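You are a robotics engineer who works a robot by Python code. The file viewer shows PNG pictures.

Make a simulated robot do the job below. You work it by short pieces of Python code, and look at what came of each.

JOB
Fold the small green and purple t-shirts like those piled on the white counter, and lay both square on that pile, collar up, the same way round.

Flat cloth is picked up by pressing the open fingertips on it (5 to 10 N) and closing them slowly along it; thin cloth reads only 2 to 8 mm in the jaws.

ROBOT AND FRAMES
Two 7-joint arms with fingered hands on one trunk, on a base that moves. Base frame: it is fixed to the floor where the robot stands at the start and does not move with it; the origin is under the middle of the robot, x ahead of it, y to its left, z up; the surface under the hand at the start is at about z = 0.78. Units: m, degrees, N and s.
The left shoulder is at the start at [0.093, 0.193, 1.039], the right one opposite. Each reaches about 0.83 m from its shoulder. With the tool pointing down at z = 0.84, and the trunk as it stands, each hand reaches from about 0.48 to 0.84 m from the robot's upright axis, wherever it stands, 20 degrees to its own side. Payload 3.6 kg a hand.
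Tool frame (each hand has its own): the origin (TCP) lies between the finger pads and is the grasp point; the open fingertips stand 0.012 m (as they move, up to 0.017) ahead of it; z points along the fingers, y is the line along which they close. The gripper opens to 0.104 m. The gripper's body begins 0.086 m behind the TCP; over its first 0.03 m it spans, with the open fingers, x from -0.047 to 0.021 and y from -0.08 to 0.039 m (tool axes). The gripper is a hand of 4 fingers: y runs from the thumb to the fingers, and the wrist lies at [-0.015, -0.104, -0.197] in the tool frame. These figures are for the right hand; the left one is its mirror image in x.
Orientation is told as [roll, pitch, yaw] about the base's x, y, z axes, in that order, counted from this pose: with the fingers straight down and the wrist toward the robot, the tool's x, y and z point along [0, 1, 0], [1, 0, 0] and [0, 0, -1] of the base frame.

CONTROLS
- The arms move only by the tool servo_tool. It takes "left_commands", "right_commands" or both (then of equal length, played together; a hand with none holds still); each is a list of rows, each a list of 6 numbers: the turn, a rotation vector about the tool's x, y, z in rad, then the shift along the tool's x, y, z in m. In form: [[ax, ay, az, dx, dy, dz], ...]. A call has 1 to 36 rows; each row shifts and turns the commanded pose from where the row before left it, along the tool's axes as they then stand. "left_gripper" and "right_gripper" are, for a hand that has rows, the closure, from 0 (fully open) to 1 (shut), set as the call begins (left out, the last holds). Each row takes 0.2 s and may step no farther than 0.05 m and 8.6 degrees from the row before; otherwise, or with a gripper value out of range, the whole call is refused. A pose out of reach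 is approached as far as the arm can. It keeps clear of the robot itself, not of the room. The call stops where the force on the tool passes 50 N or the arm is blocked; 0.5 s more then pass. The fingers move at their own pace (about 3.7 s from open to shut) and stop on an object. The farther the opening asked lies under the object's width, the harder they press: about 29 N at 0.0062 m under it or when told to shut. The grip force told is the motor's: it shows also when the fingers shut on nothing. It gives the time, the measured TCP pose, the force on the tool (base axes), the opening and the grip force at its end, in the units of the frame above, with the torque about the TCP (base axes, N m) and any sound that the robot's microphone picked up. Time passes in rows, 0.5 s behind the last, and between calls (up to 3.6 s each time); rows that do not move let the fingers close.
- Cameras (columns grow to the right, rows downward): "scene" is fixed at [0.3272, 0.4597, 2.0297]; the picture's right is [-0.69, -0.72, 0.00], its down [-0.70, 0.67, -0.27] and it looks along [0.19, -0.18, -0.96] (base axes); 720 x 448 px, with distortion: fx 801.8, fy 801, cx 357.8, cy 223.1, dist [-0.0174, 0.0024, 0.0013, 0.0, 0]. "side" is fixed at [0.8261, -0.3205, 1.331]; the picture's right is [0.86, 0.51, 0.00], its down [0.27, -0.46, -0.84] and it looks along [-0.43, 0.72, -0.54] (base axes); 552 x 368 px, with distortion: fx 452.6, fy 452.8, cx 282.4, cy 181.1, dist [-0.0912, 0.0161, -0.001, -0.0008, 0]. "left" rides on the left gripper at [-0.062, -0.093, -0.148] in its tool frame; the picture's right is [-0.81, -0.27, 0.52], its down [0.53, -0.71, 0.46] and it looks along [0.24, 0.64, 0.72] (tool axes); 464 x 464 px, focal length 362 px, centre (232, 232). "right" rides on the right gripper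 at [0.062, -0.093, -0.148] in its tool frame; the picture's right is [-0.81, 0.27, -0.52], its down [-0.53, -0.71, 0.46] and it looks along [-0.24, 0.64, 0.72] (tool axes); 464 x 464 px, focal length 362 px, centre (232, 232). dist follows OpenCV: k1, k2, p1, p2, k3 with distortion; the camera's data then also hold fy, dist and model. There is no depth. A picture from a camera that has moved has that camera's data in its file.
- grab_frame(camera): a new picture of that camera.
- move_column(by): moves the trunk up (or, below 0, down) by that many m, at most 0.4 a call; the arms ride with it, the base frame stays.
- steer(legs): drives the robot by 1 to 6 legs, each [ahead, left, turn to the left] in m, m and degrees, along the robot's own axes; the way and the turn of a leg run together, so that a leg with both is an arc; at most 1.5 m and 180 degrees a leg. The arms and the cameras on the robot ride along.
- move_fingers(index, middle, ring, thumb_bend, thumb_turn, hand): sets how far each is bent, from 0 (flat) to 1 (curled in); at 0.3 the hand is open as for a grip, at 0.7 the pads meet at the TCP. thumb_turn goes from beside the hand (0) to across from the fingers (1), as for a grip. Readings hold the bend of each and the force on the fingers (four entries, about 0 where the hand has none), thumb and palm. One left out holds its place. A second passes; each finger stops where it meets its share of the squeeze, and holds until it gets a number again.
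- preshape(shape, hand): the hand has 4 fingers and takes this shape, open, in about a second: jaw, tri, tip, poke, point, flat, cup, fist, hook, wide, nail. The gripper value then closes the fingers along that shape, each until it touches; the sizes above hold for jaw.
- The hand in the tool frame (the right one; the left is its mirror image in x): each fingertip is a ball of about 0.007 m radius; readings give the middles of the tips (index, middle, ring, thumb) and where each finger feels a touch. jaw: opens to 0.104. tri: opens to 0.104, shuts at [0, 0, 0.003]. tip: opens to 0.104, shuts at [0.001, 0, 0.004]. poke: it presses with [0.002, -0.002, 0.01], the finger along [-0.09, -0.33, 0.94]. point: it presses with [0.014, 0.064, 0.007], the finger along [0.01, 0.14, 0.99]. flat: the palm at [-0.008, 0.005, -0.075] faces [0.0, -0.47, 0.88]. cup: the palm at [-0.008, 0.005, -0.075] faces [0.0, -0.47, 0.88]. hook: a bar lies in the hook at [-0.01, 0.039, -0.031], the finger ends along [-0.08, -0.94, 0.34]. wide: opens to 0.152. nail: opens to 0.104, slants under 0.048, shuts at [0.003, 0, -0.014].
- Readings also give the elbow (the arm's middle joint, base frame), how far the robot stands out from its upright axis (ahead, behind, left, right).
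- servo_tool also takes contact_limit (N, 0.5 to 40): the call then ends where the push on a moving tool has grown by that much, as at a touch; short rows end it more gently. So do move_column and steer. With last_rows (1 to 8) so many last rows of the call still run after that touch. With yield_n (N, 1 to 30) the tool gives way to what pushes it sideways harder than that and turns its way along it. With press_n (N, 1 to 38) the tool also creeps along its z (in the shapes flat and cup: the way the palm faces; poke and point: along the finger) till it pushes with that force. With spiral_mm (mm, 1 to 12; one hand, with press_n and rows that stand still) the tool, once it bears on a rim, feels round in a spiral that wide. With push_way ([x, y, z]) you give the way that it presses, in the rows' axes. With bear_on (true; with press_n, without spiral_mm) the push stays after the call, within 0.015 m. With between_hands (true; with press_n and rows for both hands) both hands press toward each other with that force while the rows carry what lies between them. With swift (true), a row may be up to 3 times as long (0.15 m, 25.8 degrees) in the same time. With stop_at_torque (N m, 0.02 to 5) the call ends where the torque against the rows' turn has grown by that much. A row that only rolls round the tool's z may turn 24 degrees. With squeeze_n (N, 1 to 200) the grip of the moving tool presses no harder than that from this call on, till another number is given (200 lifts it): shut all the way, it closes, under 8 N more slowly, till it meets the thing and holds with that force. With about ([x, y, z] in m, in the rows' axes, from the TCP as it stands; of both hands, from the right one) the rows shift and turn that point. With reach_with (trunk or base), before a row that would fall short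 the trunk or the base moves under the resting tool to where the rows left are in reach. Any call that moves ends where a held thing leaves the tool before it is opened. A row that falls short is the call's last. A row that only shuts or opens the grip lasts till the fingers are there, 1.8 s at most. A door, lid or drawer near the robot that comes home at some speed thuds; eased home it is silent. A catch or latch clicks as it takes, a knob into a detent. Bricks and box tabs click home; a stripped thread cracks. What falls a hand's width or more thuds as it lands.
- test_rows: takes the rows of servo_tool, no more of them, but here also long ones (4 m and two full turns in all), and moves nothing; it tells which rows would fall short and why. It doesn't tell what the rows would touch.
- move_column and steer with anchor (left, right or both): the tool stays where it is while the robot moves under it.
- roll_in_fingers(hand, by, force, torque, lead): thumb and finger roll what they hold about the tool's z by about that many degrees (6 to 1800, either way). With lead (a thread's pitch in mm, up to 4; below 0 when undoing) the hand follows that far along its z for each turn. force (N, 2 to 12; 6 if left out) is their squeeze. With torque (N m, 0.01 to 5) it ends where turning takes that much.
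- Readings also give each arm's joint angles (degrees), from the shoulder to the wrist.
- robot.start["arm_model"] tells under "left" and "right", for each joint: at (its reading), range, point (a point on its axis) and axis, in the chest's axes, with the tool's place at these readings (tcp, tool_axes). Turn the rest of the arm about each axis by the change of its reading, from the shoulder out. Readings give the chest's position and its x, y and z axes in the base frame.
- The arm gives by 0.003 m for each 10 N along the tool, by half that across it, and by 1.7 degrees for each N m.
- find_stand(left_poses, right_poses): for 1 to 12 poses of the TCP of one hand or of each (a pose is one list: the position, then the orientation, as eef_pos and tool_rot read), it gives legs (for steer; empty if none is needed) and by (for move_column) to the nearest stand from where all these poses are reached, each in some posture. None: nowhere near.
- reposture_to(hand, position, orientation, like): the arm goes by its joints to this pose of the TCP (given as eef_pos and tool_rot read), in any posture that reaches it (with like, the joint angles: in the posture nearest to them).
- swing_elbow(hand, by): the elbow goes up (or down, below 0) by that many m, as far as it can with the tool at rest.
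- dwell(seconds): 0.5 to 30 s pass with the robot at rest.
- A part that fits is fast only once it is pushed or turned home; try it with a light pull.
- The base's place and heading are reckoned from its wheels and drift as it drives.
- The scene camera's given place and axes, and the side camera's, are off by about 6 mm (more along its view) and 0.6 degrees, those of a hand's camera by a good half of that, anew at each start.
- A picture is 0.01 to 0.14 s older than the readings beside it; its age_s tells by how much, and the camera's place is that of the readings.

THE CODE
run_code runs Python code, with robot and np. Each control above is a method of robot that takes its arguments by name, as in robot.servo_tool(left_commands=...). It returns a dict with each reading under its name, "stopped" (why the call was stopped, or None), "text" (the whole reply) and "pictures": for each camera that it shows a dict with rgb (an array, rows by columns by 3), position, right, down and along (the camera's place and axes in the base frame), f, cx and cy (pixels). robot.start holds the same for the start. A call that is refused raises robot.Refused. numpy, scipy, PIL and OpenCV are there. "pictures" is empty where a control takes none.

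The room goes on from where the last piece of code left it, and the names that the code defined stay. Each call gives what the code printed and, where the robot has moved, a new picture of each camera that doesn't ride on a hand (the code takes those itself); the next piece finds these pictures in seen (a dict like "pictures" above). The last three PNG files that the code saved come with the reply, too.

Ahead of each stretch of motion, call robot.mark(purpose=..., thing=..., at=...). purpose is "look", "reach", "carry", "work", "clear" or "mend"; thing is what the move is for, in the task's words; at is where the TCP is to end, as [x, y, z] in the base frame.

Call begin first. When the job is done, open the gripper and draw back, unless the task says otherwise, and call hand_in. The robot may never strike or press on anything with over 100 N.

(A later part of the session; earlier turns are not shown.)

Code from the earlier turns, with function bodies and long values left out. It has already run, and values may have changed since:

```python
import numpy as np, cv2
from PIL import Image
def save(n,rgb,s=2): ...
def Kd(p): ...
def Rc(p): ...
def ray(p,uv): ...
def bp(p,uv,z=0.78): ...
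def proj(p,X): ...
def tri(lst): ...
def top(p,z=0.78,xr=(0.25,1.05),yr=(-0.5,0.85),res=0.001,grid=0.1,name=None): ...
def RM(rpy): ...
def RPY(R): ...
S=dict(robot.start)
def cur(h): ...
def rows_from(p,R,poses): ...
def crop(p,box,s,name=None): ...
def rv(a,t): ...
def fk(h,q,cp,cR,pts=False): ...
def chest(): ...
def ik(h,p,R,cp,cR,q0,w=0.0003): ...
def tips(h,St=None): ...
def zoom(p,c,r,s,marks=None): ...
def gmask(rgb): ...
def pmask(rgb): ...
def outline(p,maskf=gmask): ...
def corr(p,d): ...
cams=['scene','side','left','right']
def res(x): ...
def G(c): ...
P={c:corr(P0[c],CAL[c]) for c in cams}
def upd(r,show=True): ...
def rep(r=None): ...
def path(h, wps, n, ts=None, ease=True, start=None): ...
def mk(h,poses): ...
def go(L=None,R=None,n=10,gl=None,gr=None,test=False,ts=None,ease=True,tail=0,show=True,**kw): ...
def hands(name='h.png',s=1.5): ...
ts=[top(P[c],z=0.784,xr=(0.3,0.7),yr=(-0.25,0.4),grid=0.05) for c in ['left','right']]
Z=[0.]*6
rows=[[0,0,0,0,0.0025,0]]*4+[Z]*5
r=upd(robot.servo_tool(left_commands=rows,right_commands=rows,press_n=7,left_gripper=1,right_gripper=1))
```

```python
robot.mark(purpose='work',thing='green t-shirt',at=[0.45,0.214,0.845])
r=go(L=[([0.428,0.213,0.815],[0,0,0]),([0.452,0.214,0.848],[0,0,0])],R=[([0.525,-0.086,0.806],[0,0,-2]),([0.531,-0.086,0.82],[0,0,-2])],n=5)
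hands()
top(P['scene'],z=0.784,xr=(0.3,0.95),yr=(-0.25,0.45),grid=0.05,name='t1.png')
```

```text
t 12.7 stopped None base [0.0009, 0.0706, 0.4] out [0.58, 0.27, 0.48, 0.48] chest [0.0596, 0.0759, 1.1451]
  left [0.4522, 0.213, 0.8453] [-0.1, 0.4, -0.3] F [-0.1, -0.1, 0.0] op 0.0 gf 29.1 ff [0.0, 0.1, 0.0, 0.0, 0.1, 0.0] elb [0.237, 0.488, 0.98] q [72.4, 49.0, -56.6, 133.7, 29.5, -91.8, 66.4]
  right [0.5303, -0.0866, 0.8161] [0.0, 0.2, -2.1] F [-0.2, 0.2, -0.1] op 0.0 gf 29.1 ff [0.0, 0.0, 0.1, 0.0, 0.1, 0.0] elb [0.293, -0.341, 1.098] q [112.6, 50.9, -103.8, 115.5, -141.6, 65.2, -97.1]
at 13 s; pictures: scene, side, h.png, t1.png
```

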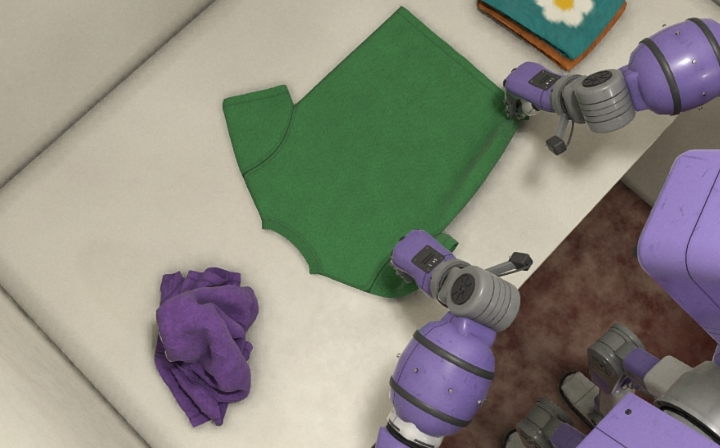

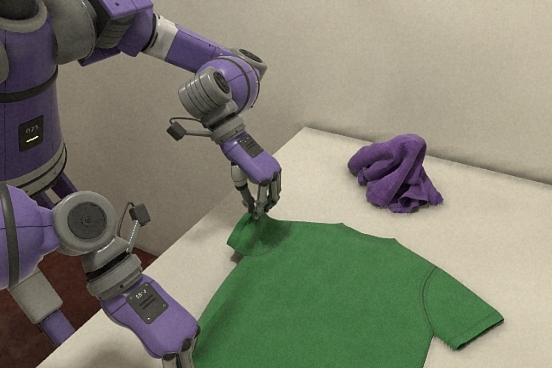

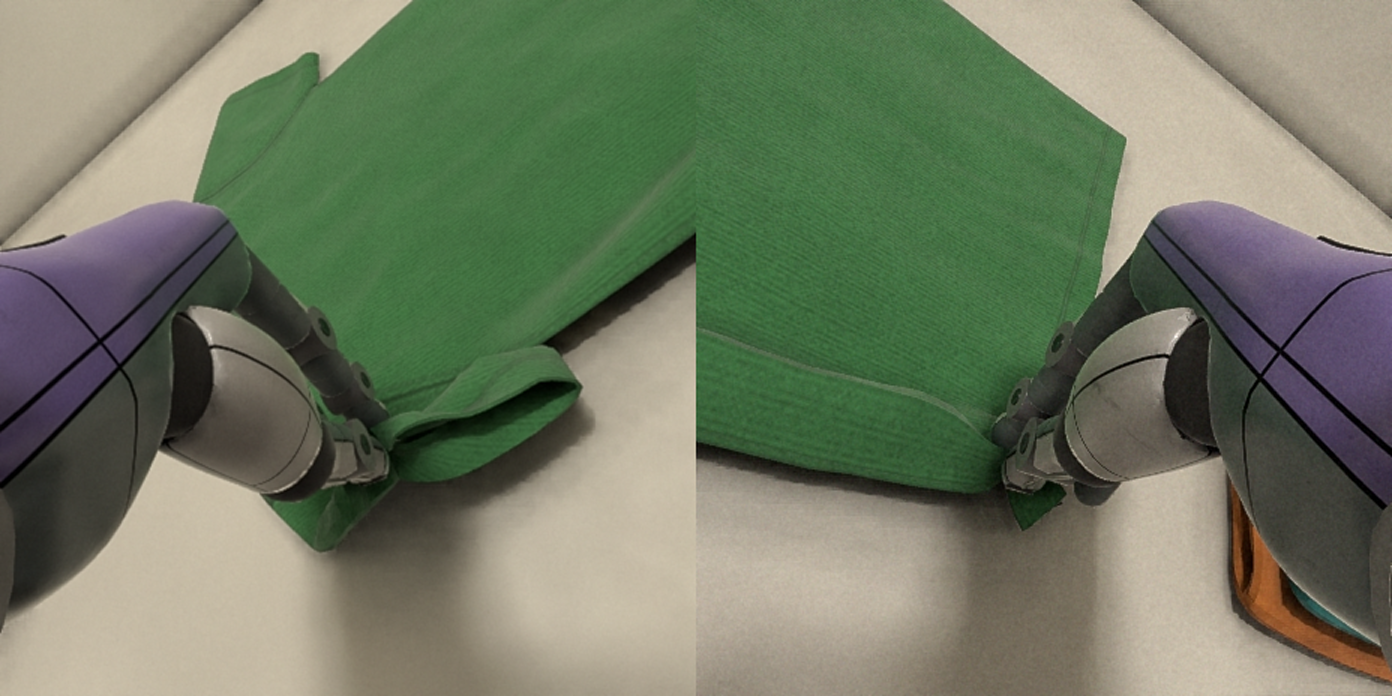

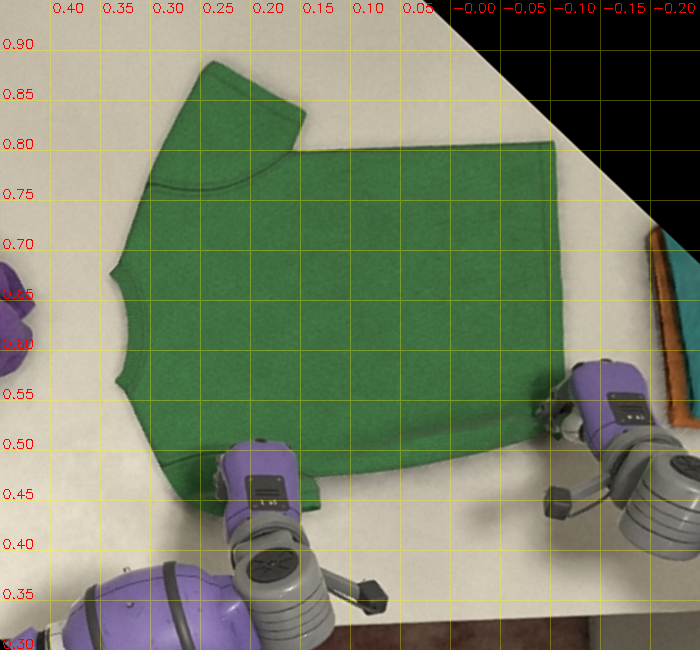

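```python
L=[([0.50,0.217,0.885],[0,12,0]),([0.555,0.22,0.897],[0,24,0]),([0.615,0.223,0.875],[0,32,0]),([0.652,0.224,0.835],[0,32,0])]
R=[([0.54,-0.085,0.827],[0,14,-2]),([0.558,-0.084,0.834],[0,30,-2]),([0.58,-0.083,0.834],[0,45,-2]),([0.596,-0.082,0.828],[0,52,-2])]
t=go(L=L,R=R,n=14,ts=[1,2,3,4],test=True)
```

```text
right hand would fall short: row 13, 14 (row 13: joint 7 at its end (1 is at the shoulder); short by 0.004 m and 1.0 degrees; the last pose is in reach with the trunk moved by -0.1 m; with reach_with the robot looks for a place from which the rows are in reach)
left fingertips at the last pose, as now bent (base frame): [[0.655, 0.218, 0.827], [0.651, 0.237, 0.832], [0.651, 0.252, 0.834], [0.646, 0.225, 0.835]]
right fingertips at the last pose, as now bent (base frame): [[0.596, -0.075, 0.822], [0.595, -0.094, 0.821], [0.594, -0.109, 0.827], [0.59, -0.085, 0.829]]
at 13 s; pictures: scene, side
```

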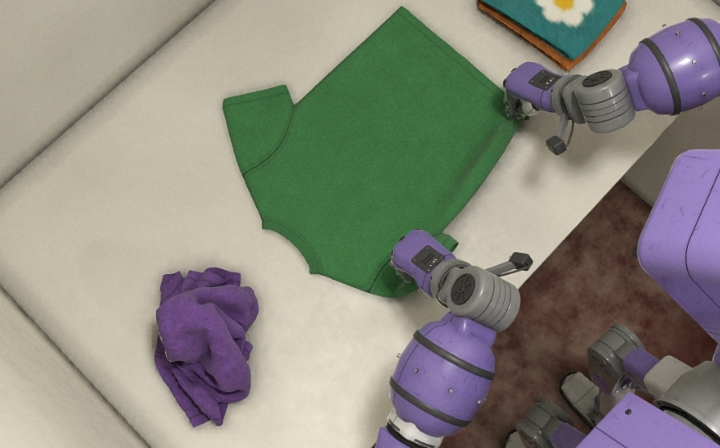

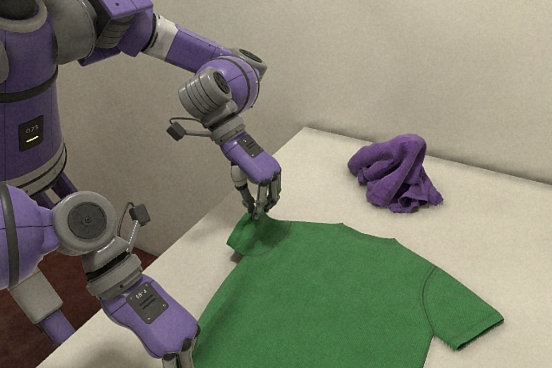

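```python
L=[([0.50,0.217,0.885],[0,12,0]),([0.555,0.22,0.897],[0,22,0]),([0.615,0.223,0.875],[0,28,0]),([0.648,0.224,0.838],[0,28,0])]
R=[([0.54,-0.085,0.827],[0,12,-2]),([0.558,-0.084,0.834],[0,26,-2]),([0.58,-0.083,0.834],[0,37,-2]),([0.594,-0.082,0.828],[0,42,-2])]
robot.mark(purpose='work',thing='green t-shirt',at=[0.648,0.224,0.838])
t=go(L=L,R=R,n=14,ts=[1,2,3,4])
hands()
top(P['scene'],z=0.79,xr=(0.3,0.95),yr=(-0.25,0.45),grid=0.05,name='t1.png')
```

```text
t 16.3 stopped None base [0.0008, 0.0706, 0.4] out [0.73, 0.27, 0.32, 0.34] chest [0.0594, 0.0759, 1.1453]
  left [0.6481, 0.2243, 0.8383] [0.2, 27.9, 0.0] F [0.5, -0.7, 1.1] op 0.0 gf 28.5 ff [0.0, 0.1, 0.0, 0.1, 0.0, 0.1] elb [0.372, 0.326, 1.049] q [101.3, 14.9, -55.8, 44.6, 52.7, -87.3, 22.1]
  right [0.5936, -0.0815, 0.8284] [0.1, 41.7, -1.8] F [0.0, 0.2, 0.4] op 0.0 gf 28.9 ff [0.1, 0.1, 0.0, 0.0, 0.0, 0.1] elb [0.378, -0.194, 1.097] q [113.9, 19.6, -96.5, 44.9, -86.0, 83.6, -153.0]
at 16 s; pictures: scene, side, h.png, t1.png
```

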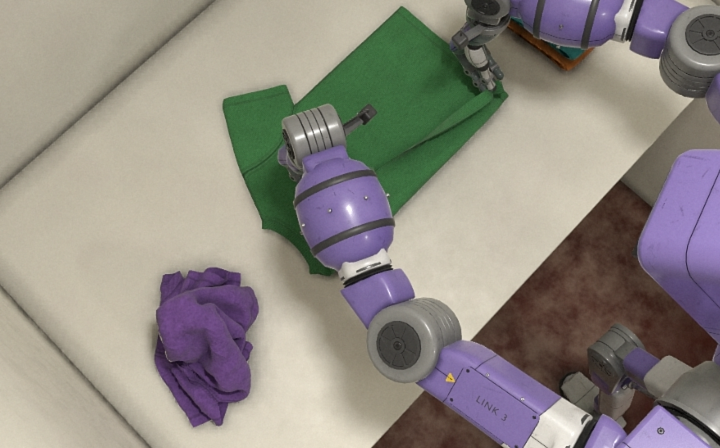

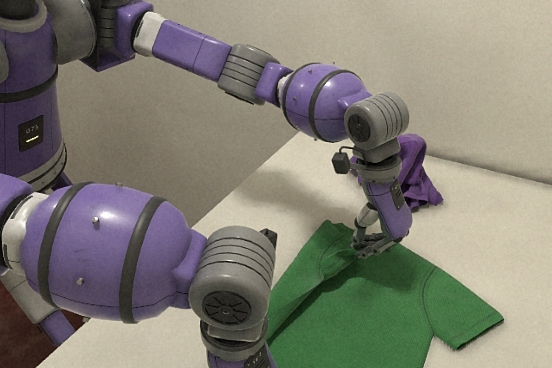

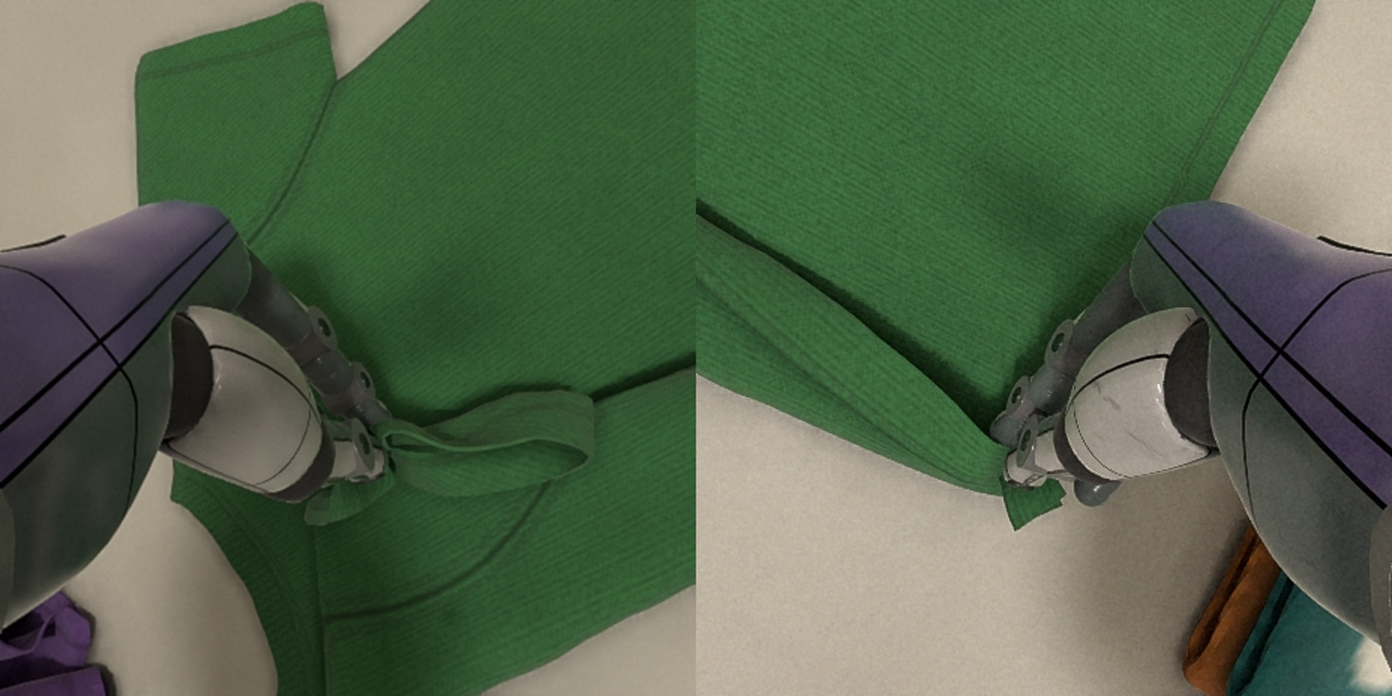

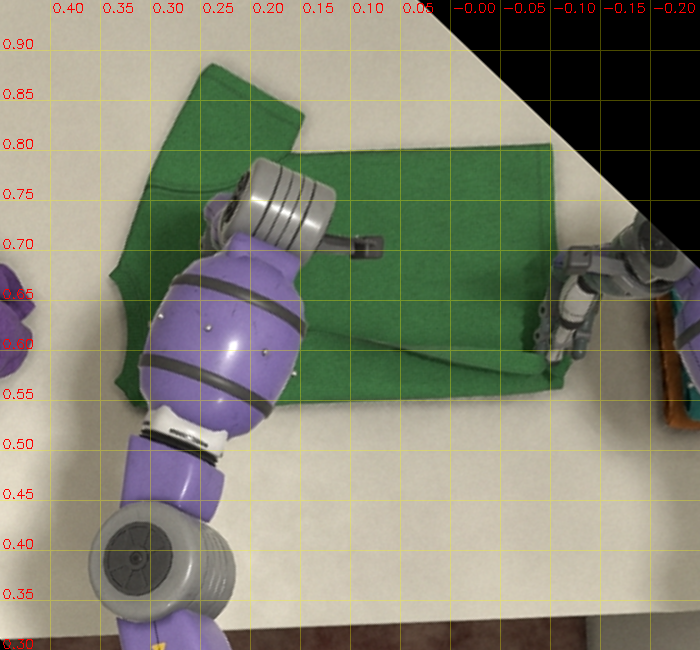

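```python
robot.mark(purpose='work',thing='green t-shirt',at=[0.657,0.224,0.815])
go(L=[([0.657,0.224,0.815],[0,26,0])],R=[([0.597,-0.082,0.818],[0,42,-2])],n=3,show=False)
robot.mark(purpose='clear',thing='green t-shirt',at=[0.67,0.224,0.89])
go(L=[([0.657,0.224,0.817],[0,26,0]),([0.664,0.224,0.83],[0,24,0]),([0.68,0.224,0.90],[0,10,0])],R=[([0.597,-0.082,0.82],[0,42,-2]),([0.606,-0.082,0.832],[0,38,-2]),([0.64,-0.082,0.90],[0,15,-2])],ts=[5,7,12],n=12,ease=False,gl=0.62,gr=0.62)
hands()
top(P['scene'],z=0.79,xr=(0.3,0.95),yr=(-0.25,0.45),grid=0.05,name='t1.png')
```

```text
t 20.5 stopped None base [0.0009, 0.0706, 0.4] out [0.75, 0.27, 0.37, 0.41] chest [0.0598, 0.0761, 1.1445]
  left [0.6804, 0.2247, 0.8998] [0.0, 9.9, -0.1] F [0.3, 0.2, 0.3] op 0.0403 gf 0.1 ff [0.0, 0.0, 0.1, 0.0, 0.0, 0.0] elb [0.361, 0.372, 1.052] q [101.2, 23.6, -56.0, 65.7, 47.8, -81.8, 32.0]
  right [0.6396, -0.0816, 0.9007] [0.0, 14.9, -2.0] F [-0.1, -0.1, 0.0] op 0.0393 gf 0.0 ff [0.0, 0.0, 0.0, 0.0, 0.0, 0.0] elb [0.354, -0.262, 1.148] q [124.3, 33.0, -99.5, 74.7, -101.1, 68.0, -132.7]
at 20 s; pictures: scene, side, h.png, t1.png
```

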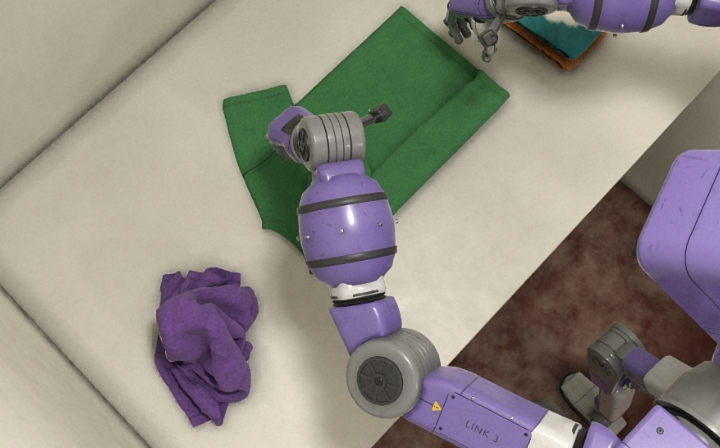

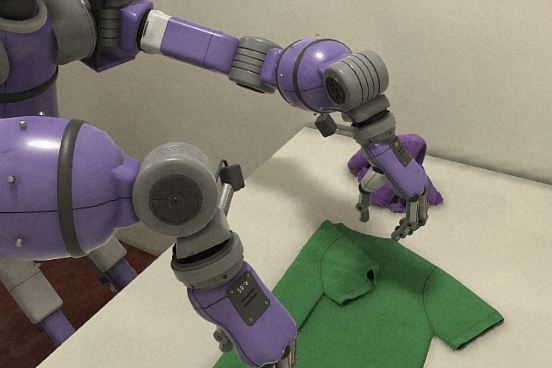

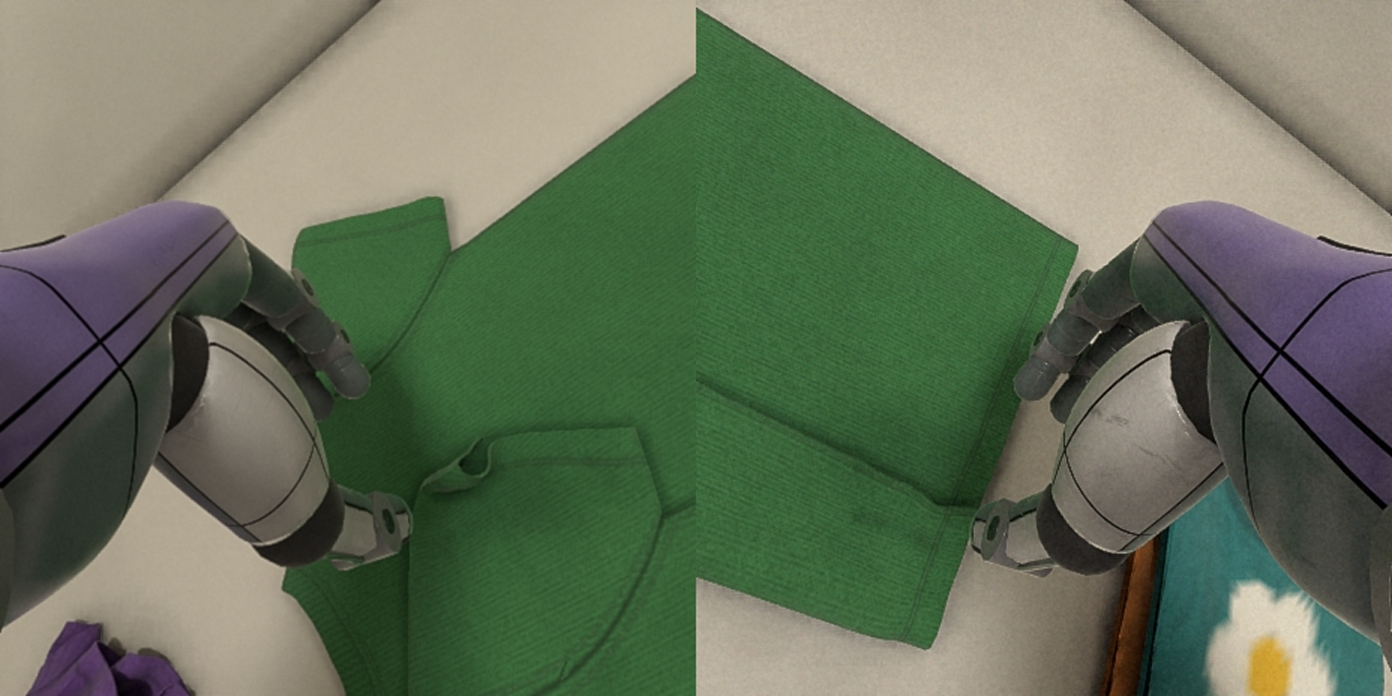

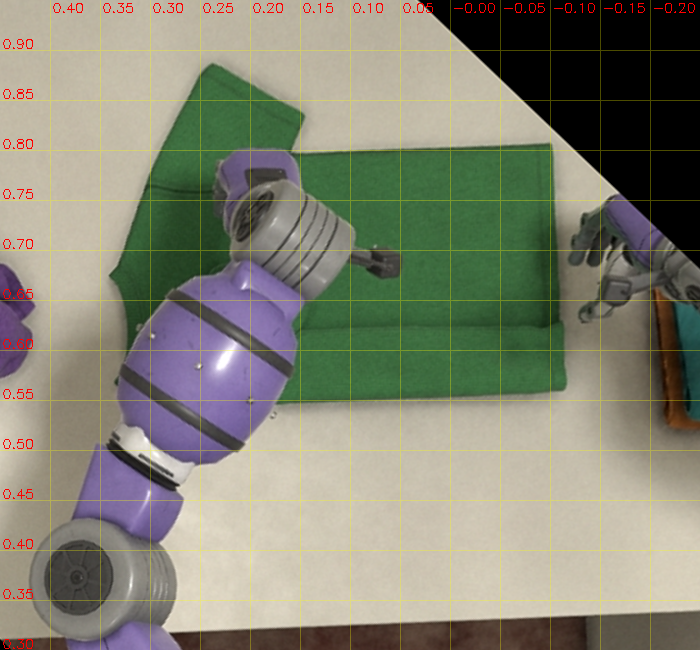

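```python
robot.mark(purpose='reach',thing='green t-shirt',at=[0.80,0.224,0.90])
r=upd(robot.steer(legs=[[0.125,0,0]]))
hands()
ts=[top(P[c],z=0.785,xr=(0.5,0.95),yr=(-0.45,0.4),grid=0.05) for c in ['scene','left','right']]
Image.fromarray(np.vstack(ts)).save('t1.png')
go(L=[([0.84,0.216,0.85],[0,0,0]),([0.848,0.215,0.79],[0,0,0])],R=[([0.775,-0.078,0.85],[0,0,-2]),([0.78,-0.078,0.79],[0,0,-2])],n=6,test=True)
```

```text
t 22.3 stopped None base [0.128, 0.0765, -0.0] out [0.75, 0.27, 0.37, 0.41] chest [0.1836, 0.0767, 1.1445]
  left [0.8043, 0.2249, 0.8998] [0.0, 9.9, -0.2] F [0.3, -0.1, 0.4] op 0.0403 gf 0.1 ff [0.1, 0.0, 0.0, 0.0, 0.0, 0.0] elb [0.485, 0.372, 1.052] q [101.2, 23.6, -56.0, 65.7, 47.9, -81.8, 32.0]
  right [0.7638, -0.0812, 0.9005] [0.0, 15.0, -2.1] F [-0.1, -0.2, 0.4] op 0.0393 gf 0.0 ff [0.1, 0.0, 0.0, 0.0, 0.0, 0.1] elb [0.479, -0.261, 1.147] q [124.2, 32.9, -99.5, 74.5, -101.1, 68.0, -132.8]
every row is in reach
left fingertips at the last pose, as now bent (base frame): [[0.875, 0.209, 0.786], [0.875, 0.226, 0.786], [0.875, 0.242, 0.789], [0.82, 0.215, 0.787]]
right fingertips at the last pose, as now bent (base frame): [[0.807, -0.073, 0.786], [0.807, -0.09, 0.786], [0.806, -0.107, 0.789], [0.752, -0.077, 0.787]]
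at 22 s; pictures: scene, side, h.png, t1.png
```

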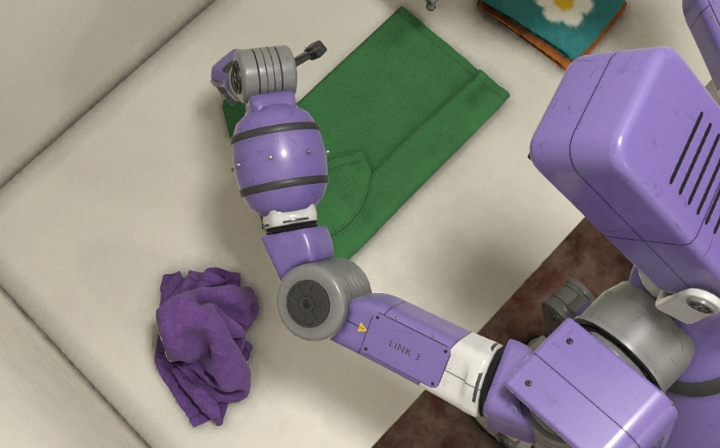

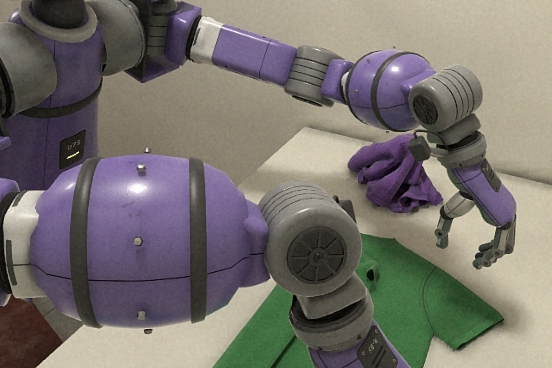

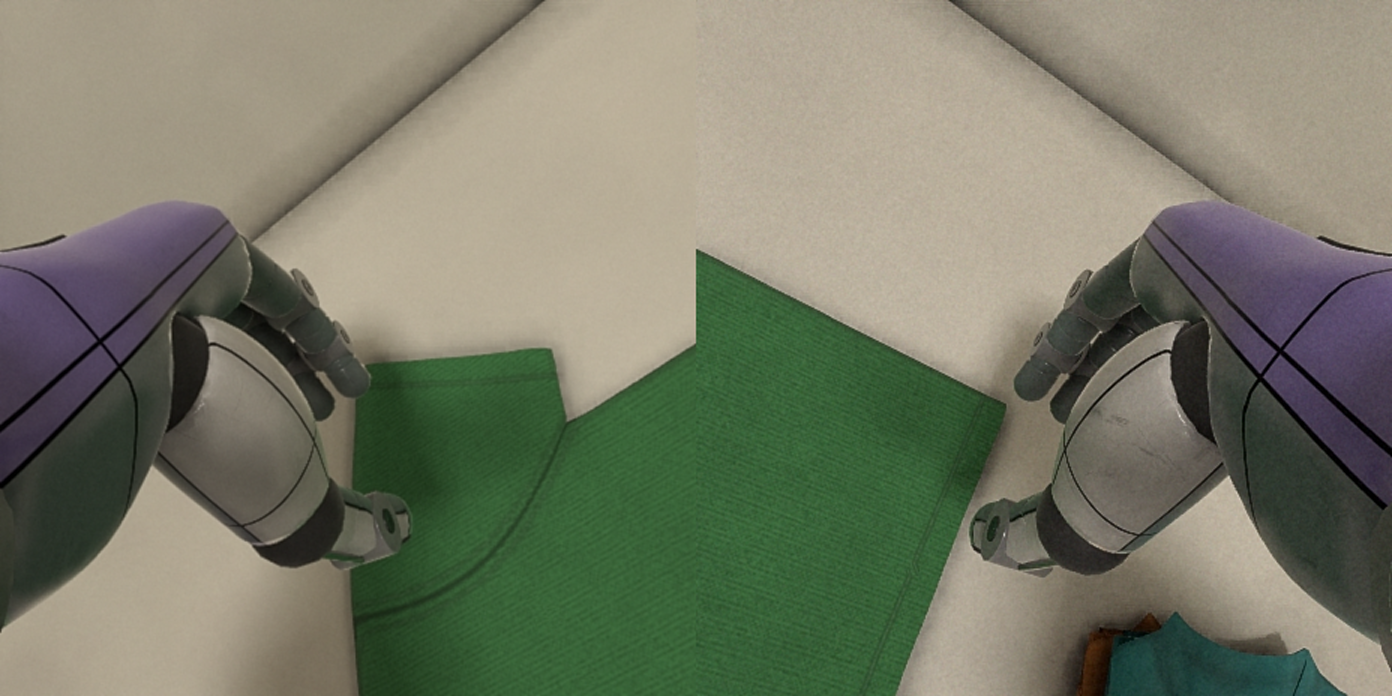

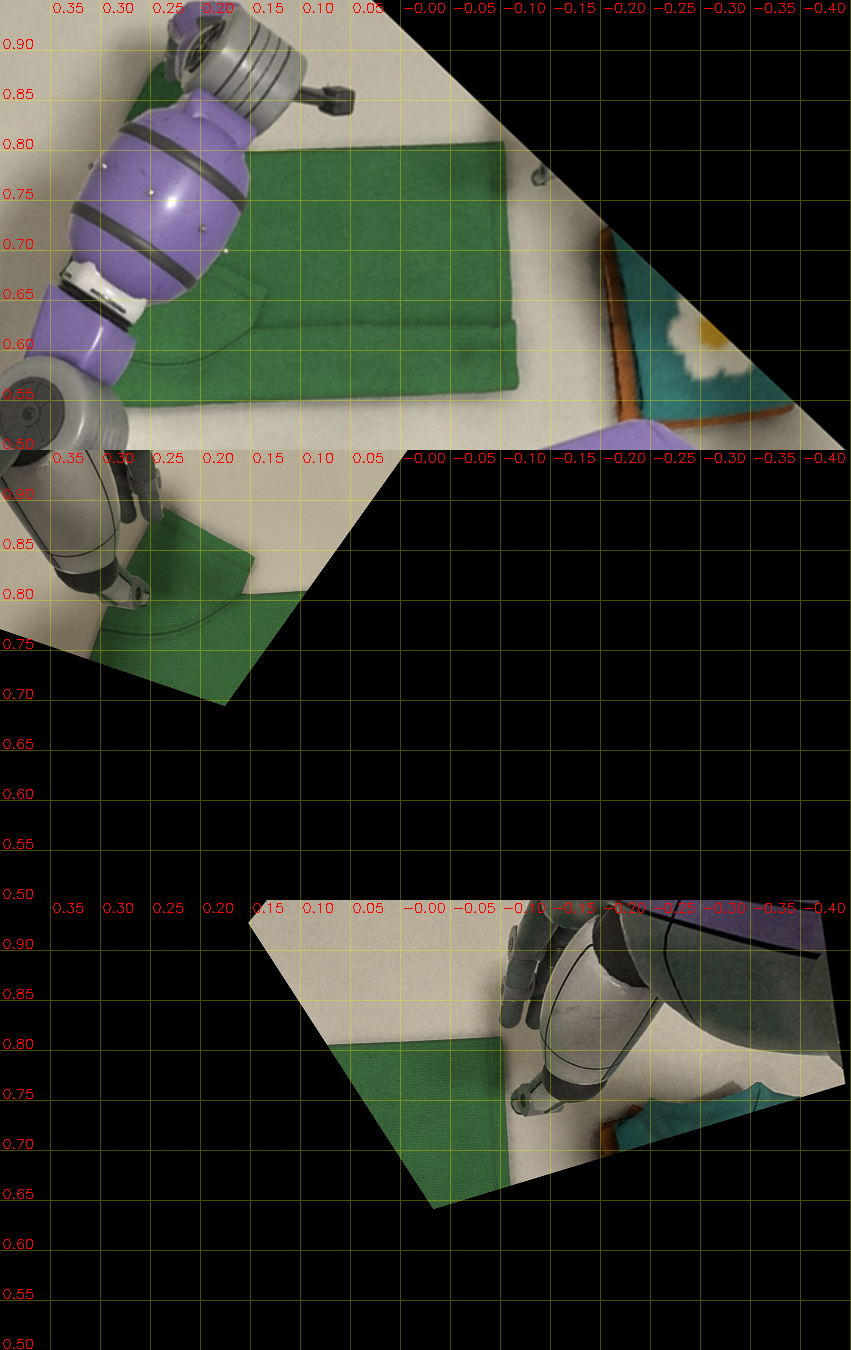

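```python
PILE1=dict(P['right'])
robot.mark(purpose='reach',thing='green t-shirt',at=[0.853,0.217,0.795])
r=go(L=[([0.848,0.218,0.845],[0,2,0]),([0.853,0.217,0.80],[0,0,0])],R=[([0.783,-0.076,0.845],[0,3,-2]),([0.786,-0.075,0.80],[0,0,-2])],n=6,gl=0.66,gr=0.66,show=False)
def press(hs,f=7,d=0.003,n=4):
    rows=[[0,0,0,0,0,d]]+[Z]*n
    return upd(robot.servo_tool(**{h+'_commands':rows for h in hs},press_n=f))
def pinch(sh,f=7,n=4,tail=4):
    a={}
    for h,s in sh.items():
        a[h+'_commands']=[[0,0,0,0,s/n,0]]*n+[Z]*tail; a[h+'_gripper']=1
    return upd(robot.servo_tool(**a,press_n=f))
press(['left','right'])
robot.mark(purpose='work',thing='green t-shirt',at=[0.838,0.217,0.793])
pinch({'left':-0.015,'right':-0.015})
hands()
top(P['scene'],z=0.785,xr=(0.45,0.95),yr=(-0.25,0.45),grid=0.05,name='t1.png')
```

```text
t 25.3 stopped None base [0.1283, 0.0765, -0.0] out [0.79, 0.27, 0.34, 0.41] chest [0.183, 0.0767, 1.1446]
  left [0.8538, 0.2167, 0.7939] [0.0, -0.1, 0.1] F [-1.0, 0.7, 8.8] op 0.036 gf 0.1 ff [0.0, 0.1, 0.0, 0.0, 0.0, 0.0] elb [0.48, 0.335, 1.008] q [93.2, 16.7, -57.6, 50.0, 36.9, -57.0, 31.4]
  right [0.7864, -0.0747, 0.7931] [0.1, -0.2, -2.0] F [-0.2, -1.0, 6.4] op 0.0347 gf 0.0 ff [0.1, 0.0, 0.1, 0.0, 0.1, 0.0] elb [0.475, -0.263, 1.088] q [112.4, 33.1, -104.4, 78.2, -129.3, 49.7, -112.5]
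t 27.4 stopped None base [0.1282, 0.0765, -0.0] out [0.76, 0.27, 0.35, 0.42] chest [0.1828, 0.0768, 1.1446]
  left [0.8381, 0.2161, 0.7944] [0.0, -0.1, 0.1] F [-1.3, -0.1, 7.0] op 0.0 gf 29.2 ff [0.0, 0.0, 0.0, 0.0, 0.0, 0.1] elb [0.472, 0.352, 0.999] q [91.0, 19.8, -57.5, 57.8, 35.5, -59.9, 34.7]
  right [0.7713, -0.0734, 0.7935] [0.3, -0.3, -2.1] F [-0.9, 1.1, 7.0] op 0.0 gf 29.2 ff [0.1, 0.1, 0.1, 0.0, 0.0, 0.0] elb [0.469, -0.272, 1.089] q [112.5, 35.2, -104.5, 83.1, -131.7, 51.3, -109.4]
at 28 s; pictures: scene, side, h.png, t1.png
```

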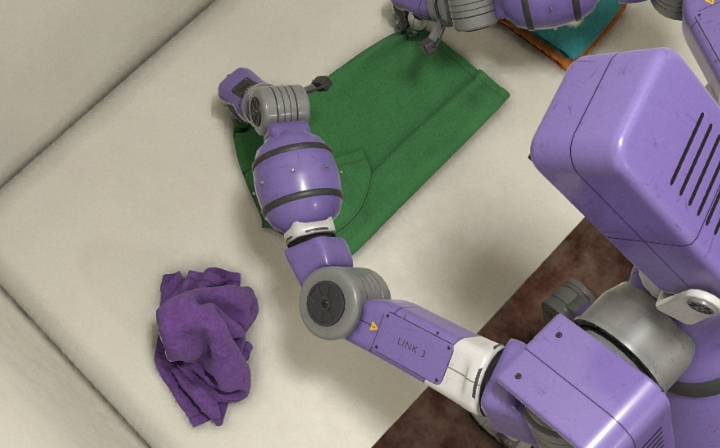

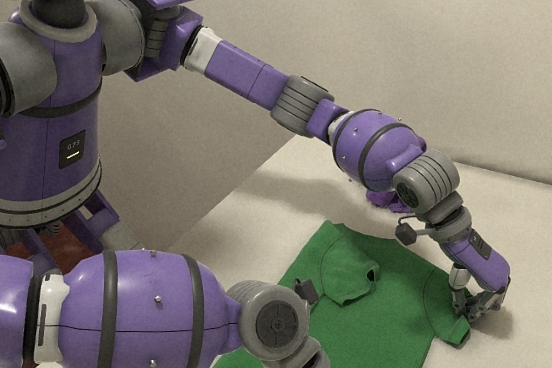

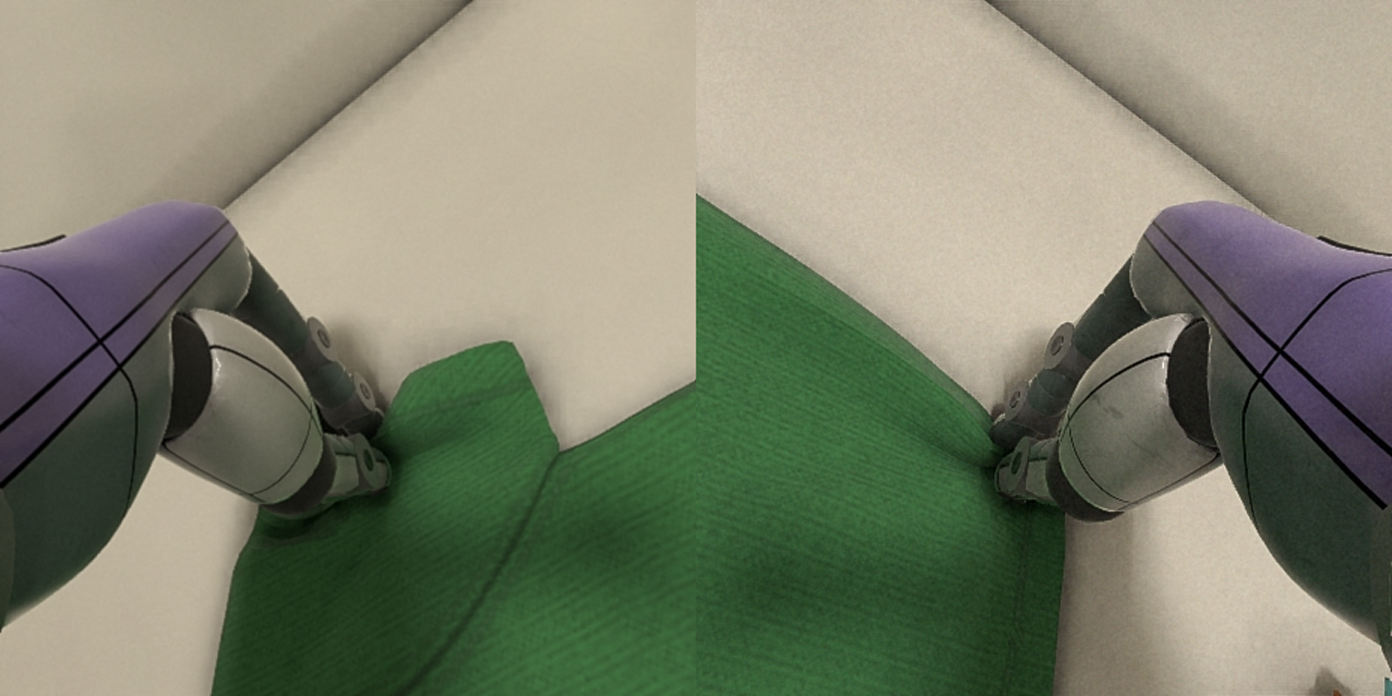

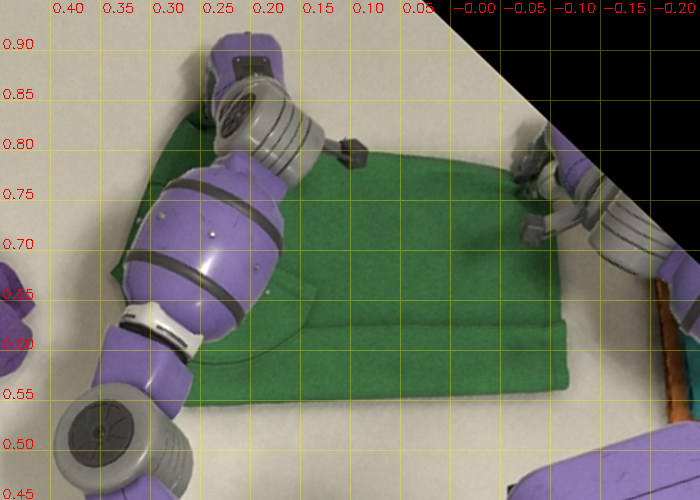

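```python
L=[([0.818,0.216,0.84],[0,-4,0]),([0.775,0.214,0.875],[0,-14,0]),([0.722,0.212,0.885],[0,-24,0]),([0.668,0.21,0.865],[0,-30,0]),([0.632,0.208,0.828],[0,-30,0])]
R=[([0.768,-0.073,0.812],[0,-4,-2]),([0.758,-0.074,0.823],[0,-14,-2]),([0.742,-0.074,0.829],[0,-24,-2]),([0.724,-0.075,0.828],[0,-30,-2]),([0.711,-0.076,0.82],[0,-32,-2])]
robot.mark(purpose='work',thing='green t-shirt',at=[0.632,0.208,0.828])
t=go(L=L,R=R,n=17,ts=[1,2,3,4,5])
hands()
top(P['scene'],z=0.79,xr=(0.45,0.95),yr=(-0.25,0.45),grid=0.05,name='t1.png')
```

```text
NOT MOVED right hand would fall short: row 9, 10, 11, 12, 13, 14, 17 (row 9: joint 5 at its end (1 is at the shoulder); short by 0.003 m and 2.0 degrees; another posture of the arm reaches the last pose; with reach_with the robot looks for a place from which the rows are in reach)
left fingertips at the last pose, as now bent (base frame): [[0.638, 0.203, 0.822], [0.636, 0.219, 0.823], [0.632, 0.237, 0.824], [0.626, 0.21, 0.816]]
right fingertips at the last pose, as now bent (base frame): [[0.715, -0.07, 0.813], [0.712, -0.09, 0.813], [0.709, -0.105, 0.815], [0.706, -0.078, 0.807]]
at 28 s; pictures: scene, side, h.png, t1.png
```

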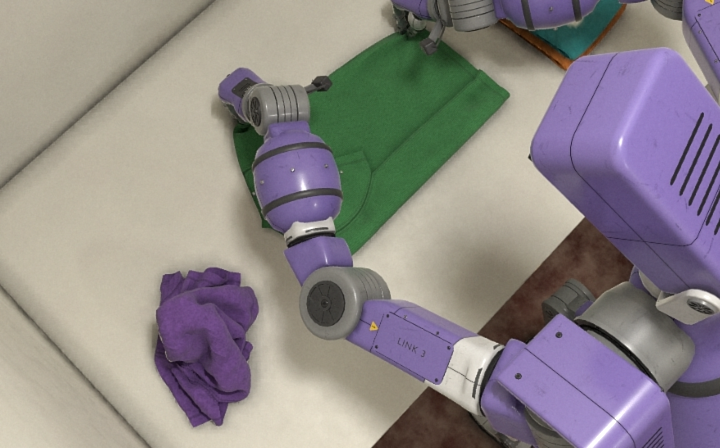

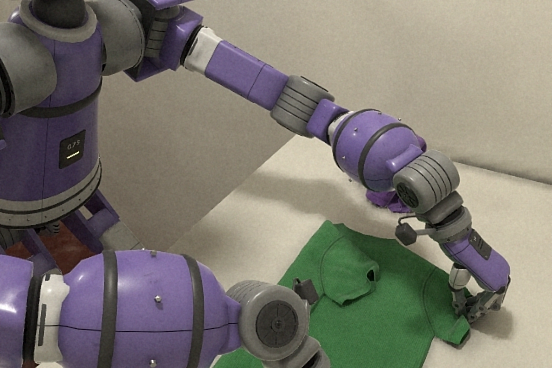

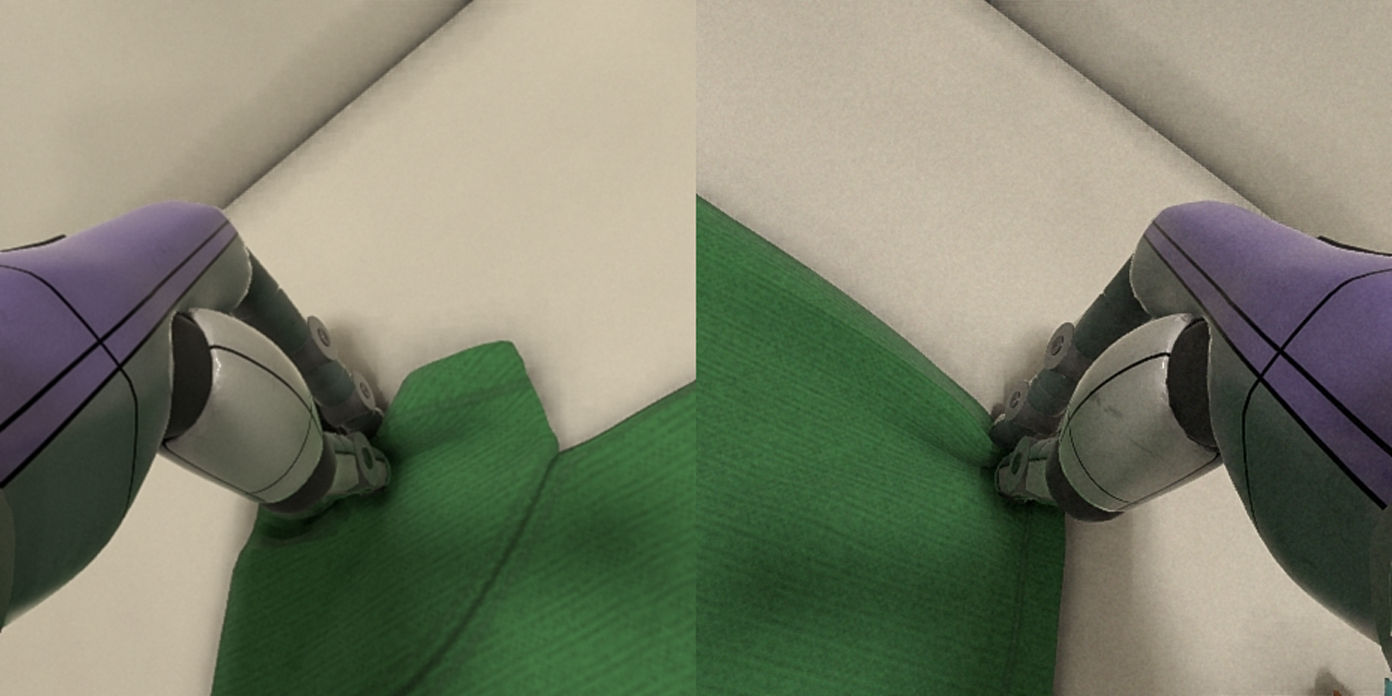

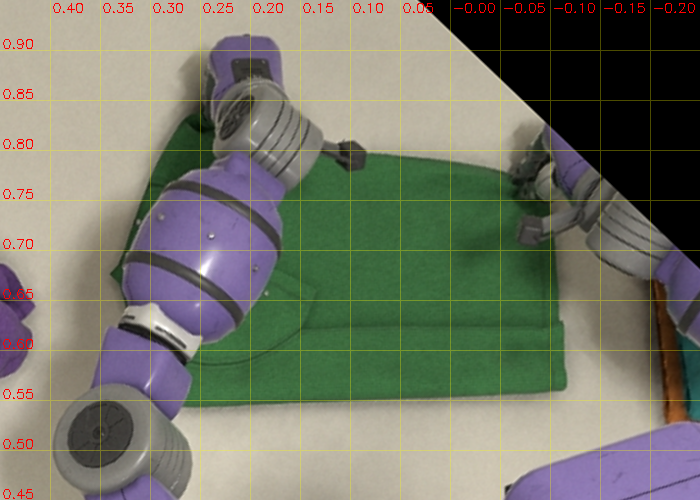

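```python
done=False
for tl,yw in [(28,-10),(22,-8),(18,-5),(14,-2)]:
    R=[([0.768,-0.073,0.812],[0,-0.12*tl,-2]),([0.758,-0.074,0.823],[0,-0.4*tl,yw*0.6]),([0.742,-0.074,0.829],[0,-0.7*tl,yw]),([0.724,-0.075,0.828],[0,-0.9*tl,yw]),([0.709,-0.076,0.82],[0,-tl,yw])]
    t=go(L=L,R=R,n=17,ts=[1,2,3,4,5])
    if t: break
print(tl,yw)
hands()
top(P['scene'],z=0.79,xr=(0.45,0.95),yr=(-0.25,0.45),grid=0.05,name='t1.png')
```

```text
NOT MOVED right hand would fall short: row 14, 16 (row 14: joint 3, 5 at its end (1 is at the shoulder); short by 0.006 m and 1.0 degrees; another posture of the arm reaches the last pose; with reach_with the robot looks for a place from which the rows are in reach)
left fingertips at the last pose, as now bent (base frame): [[0.638, 0.203, 0.822], [0.636, 0.219, 0.823], [0.632, 0.237, 0.824], [0.626, 0.21, 0.816]]
right fingertips at the last pose, as now bent (base frame): [[0.714, -0.071, 0.813], [0.708, -0.09, 0.813], [0.703, -0.104, 0.815], [0.703, -0.077, 0.808]]
t 31.6 stopped None base [0.1283, 0.0765, -0.0] out [0.61, 0.27, 0.48, 0.39] chest [0.1841, 0.0768, 1.1462]
  left [0.6317, 0.2092, 0.8237] [0.1, -29.9, -0.1] F [-0.3, 0.1, -0.7] op 0.0 gf 29.0 ff [0.1, 0.0, 0.1, 0.0, 0.0, 0.0] elb [0.316, 0.484, 0.939] q [57.1, 48.0, -61.7, 128.8, -18.4, -72.0, 76.3]
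  right [0.7099, -0.0757, 0.8161] [-0.7, -21.4, -7.9] F [-0.1, 0.3, -0.1] op 0.0 gf 28.7 ff [0.0, 0.0, 0.0, 0.1, 0.0, 0.0] elb [0.486, -0.237, 1.188] q [135.7, 25.8, -146.8, 111.9, -164.2, 65.9, -44.1]
22 -8
at 32 s; pictures: scene, side, h.png, t1.png
```

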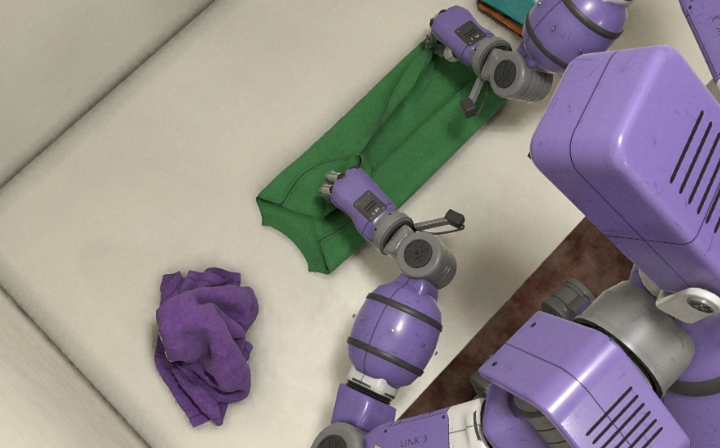

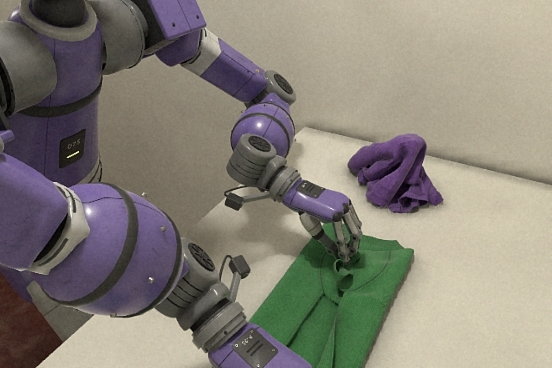

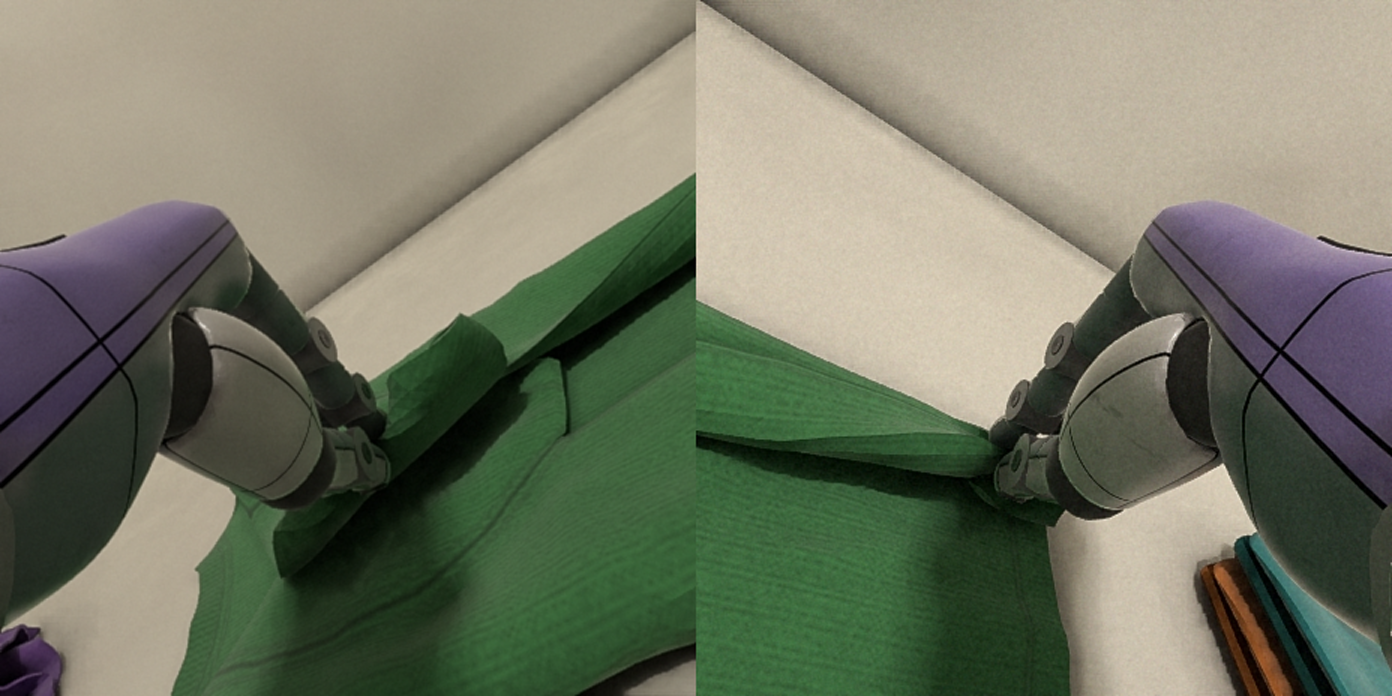

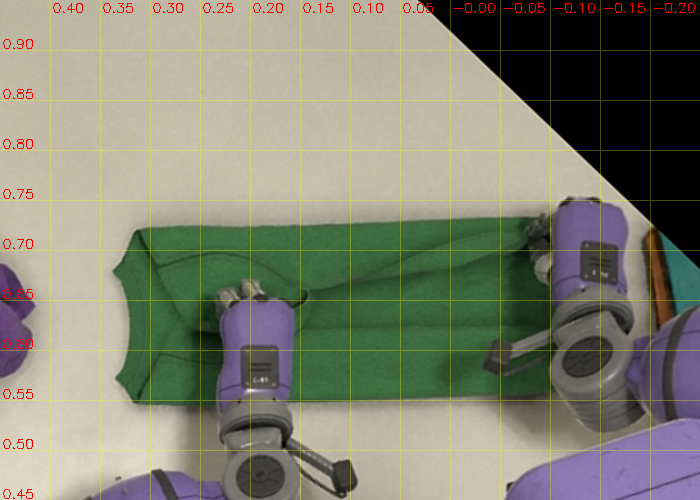

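```python
robot.mark(purpose='clear',thing='green t-shirt',at=[0.60,0.23,0.92])
go(L=[([0.629,0.209,0.826],[0,-29,0]),([0.618,0.21,0.842],[0,-26,0]),([0.60,0.23,0.92],[0,-8,-10])],R=[([0.708,-0.076,0.819],[0,-21,-8]),([0.695,-0.076,0.83],[0,-17,-8]),([0.665,-0.07,0.92],[0,0,-5])],ts=[5,7,12],n=12,ease=False,gl=0.62,gr=0.62)
hands()
top(P['scene'],z=0.79,xr=(0.45,0.95),yr=(-0.25,0.45),grid=0.05,name='t1.png')
```

```text
t 34.6 stopped None base [0.1283, 0.0765, -0.0] out [0.6, 0.27, 0.51, 0.46] chest [0.1841, 0.0767, 1.145]
  left [0.6, 0.2302, 0.9202] [-0.1, -7.9, -10.0] F [-0.1, 0.2, 0.0] op 0.0403 gf 0.1 ff [0.0, 0.0, 0.0, 0.0, 0.1, 0.1] elb [0.353, 0.518, 1.02] q [77.7, 56.7, -49.3, 137.0, 38.7, -83.1, 56.3]
  right [0.6625, -0.0713, 0.9194] [0.5, -0.4, -4.8] F [-0.3, 0.0, 0.0] op 0.0393 gf 0.1 ff [0.0, 0.0, 0.1, 0.0, 0.0, 0.0] elb [0.427, -0.314, 1.226] q [146.6, 43.6, -125.7, 118.7, -122.3, 60.5, -88.5]
at 35 s; pictures: scene, side, h.png, t1.png
```

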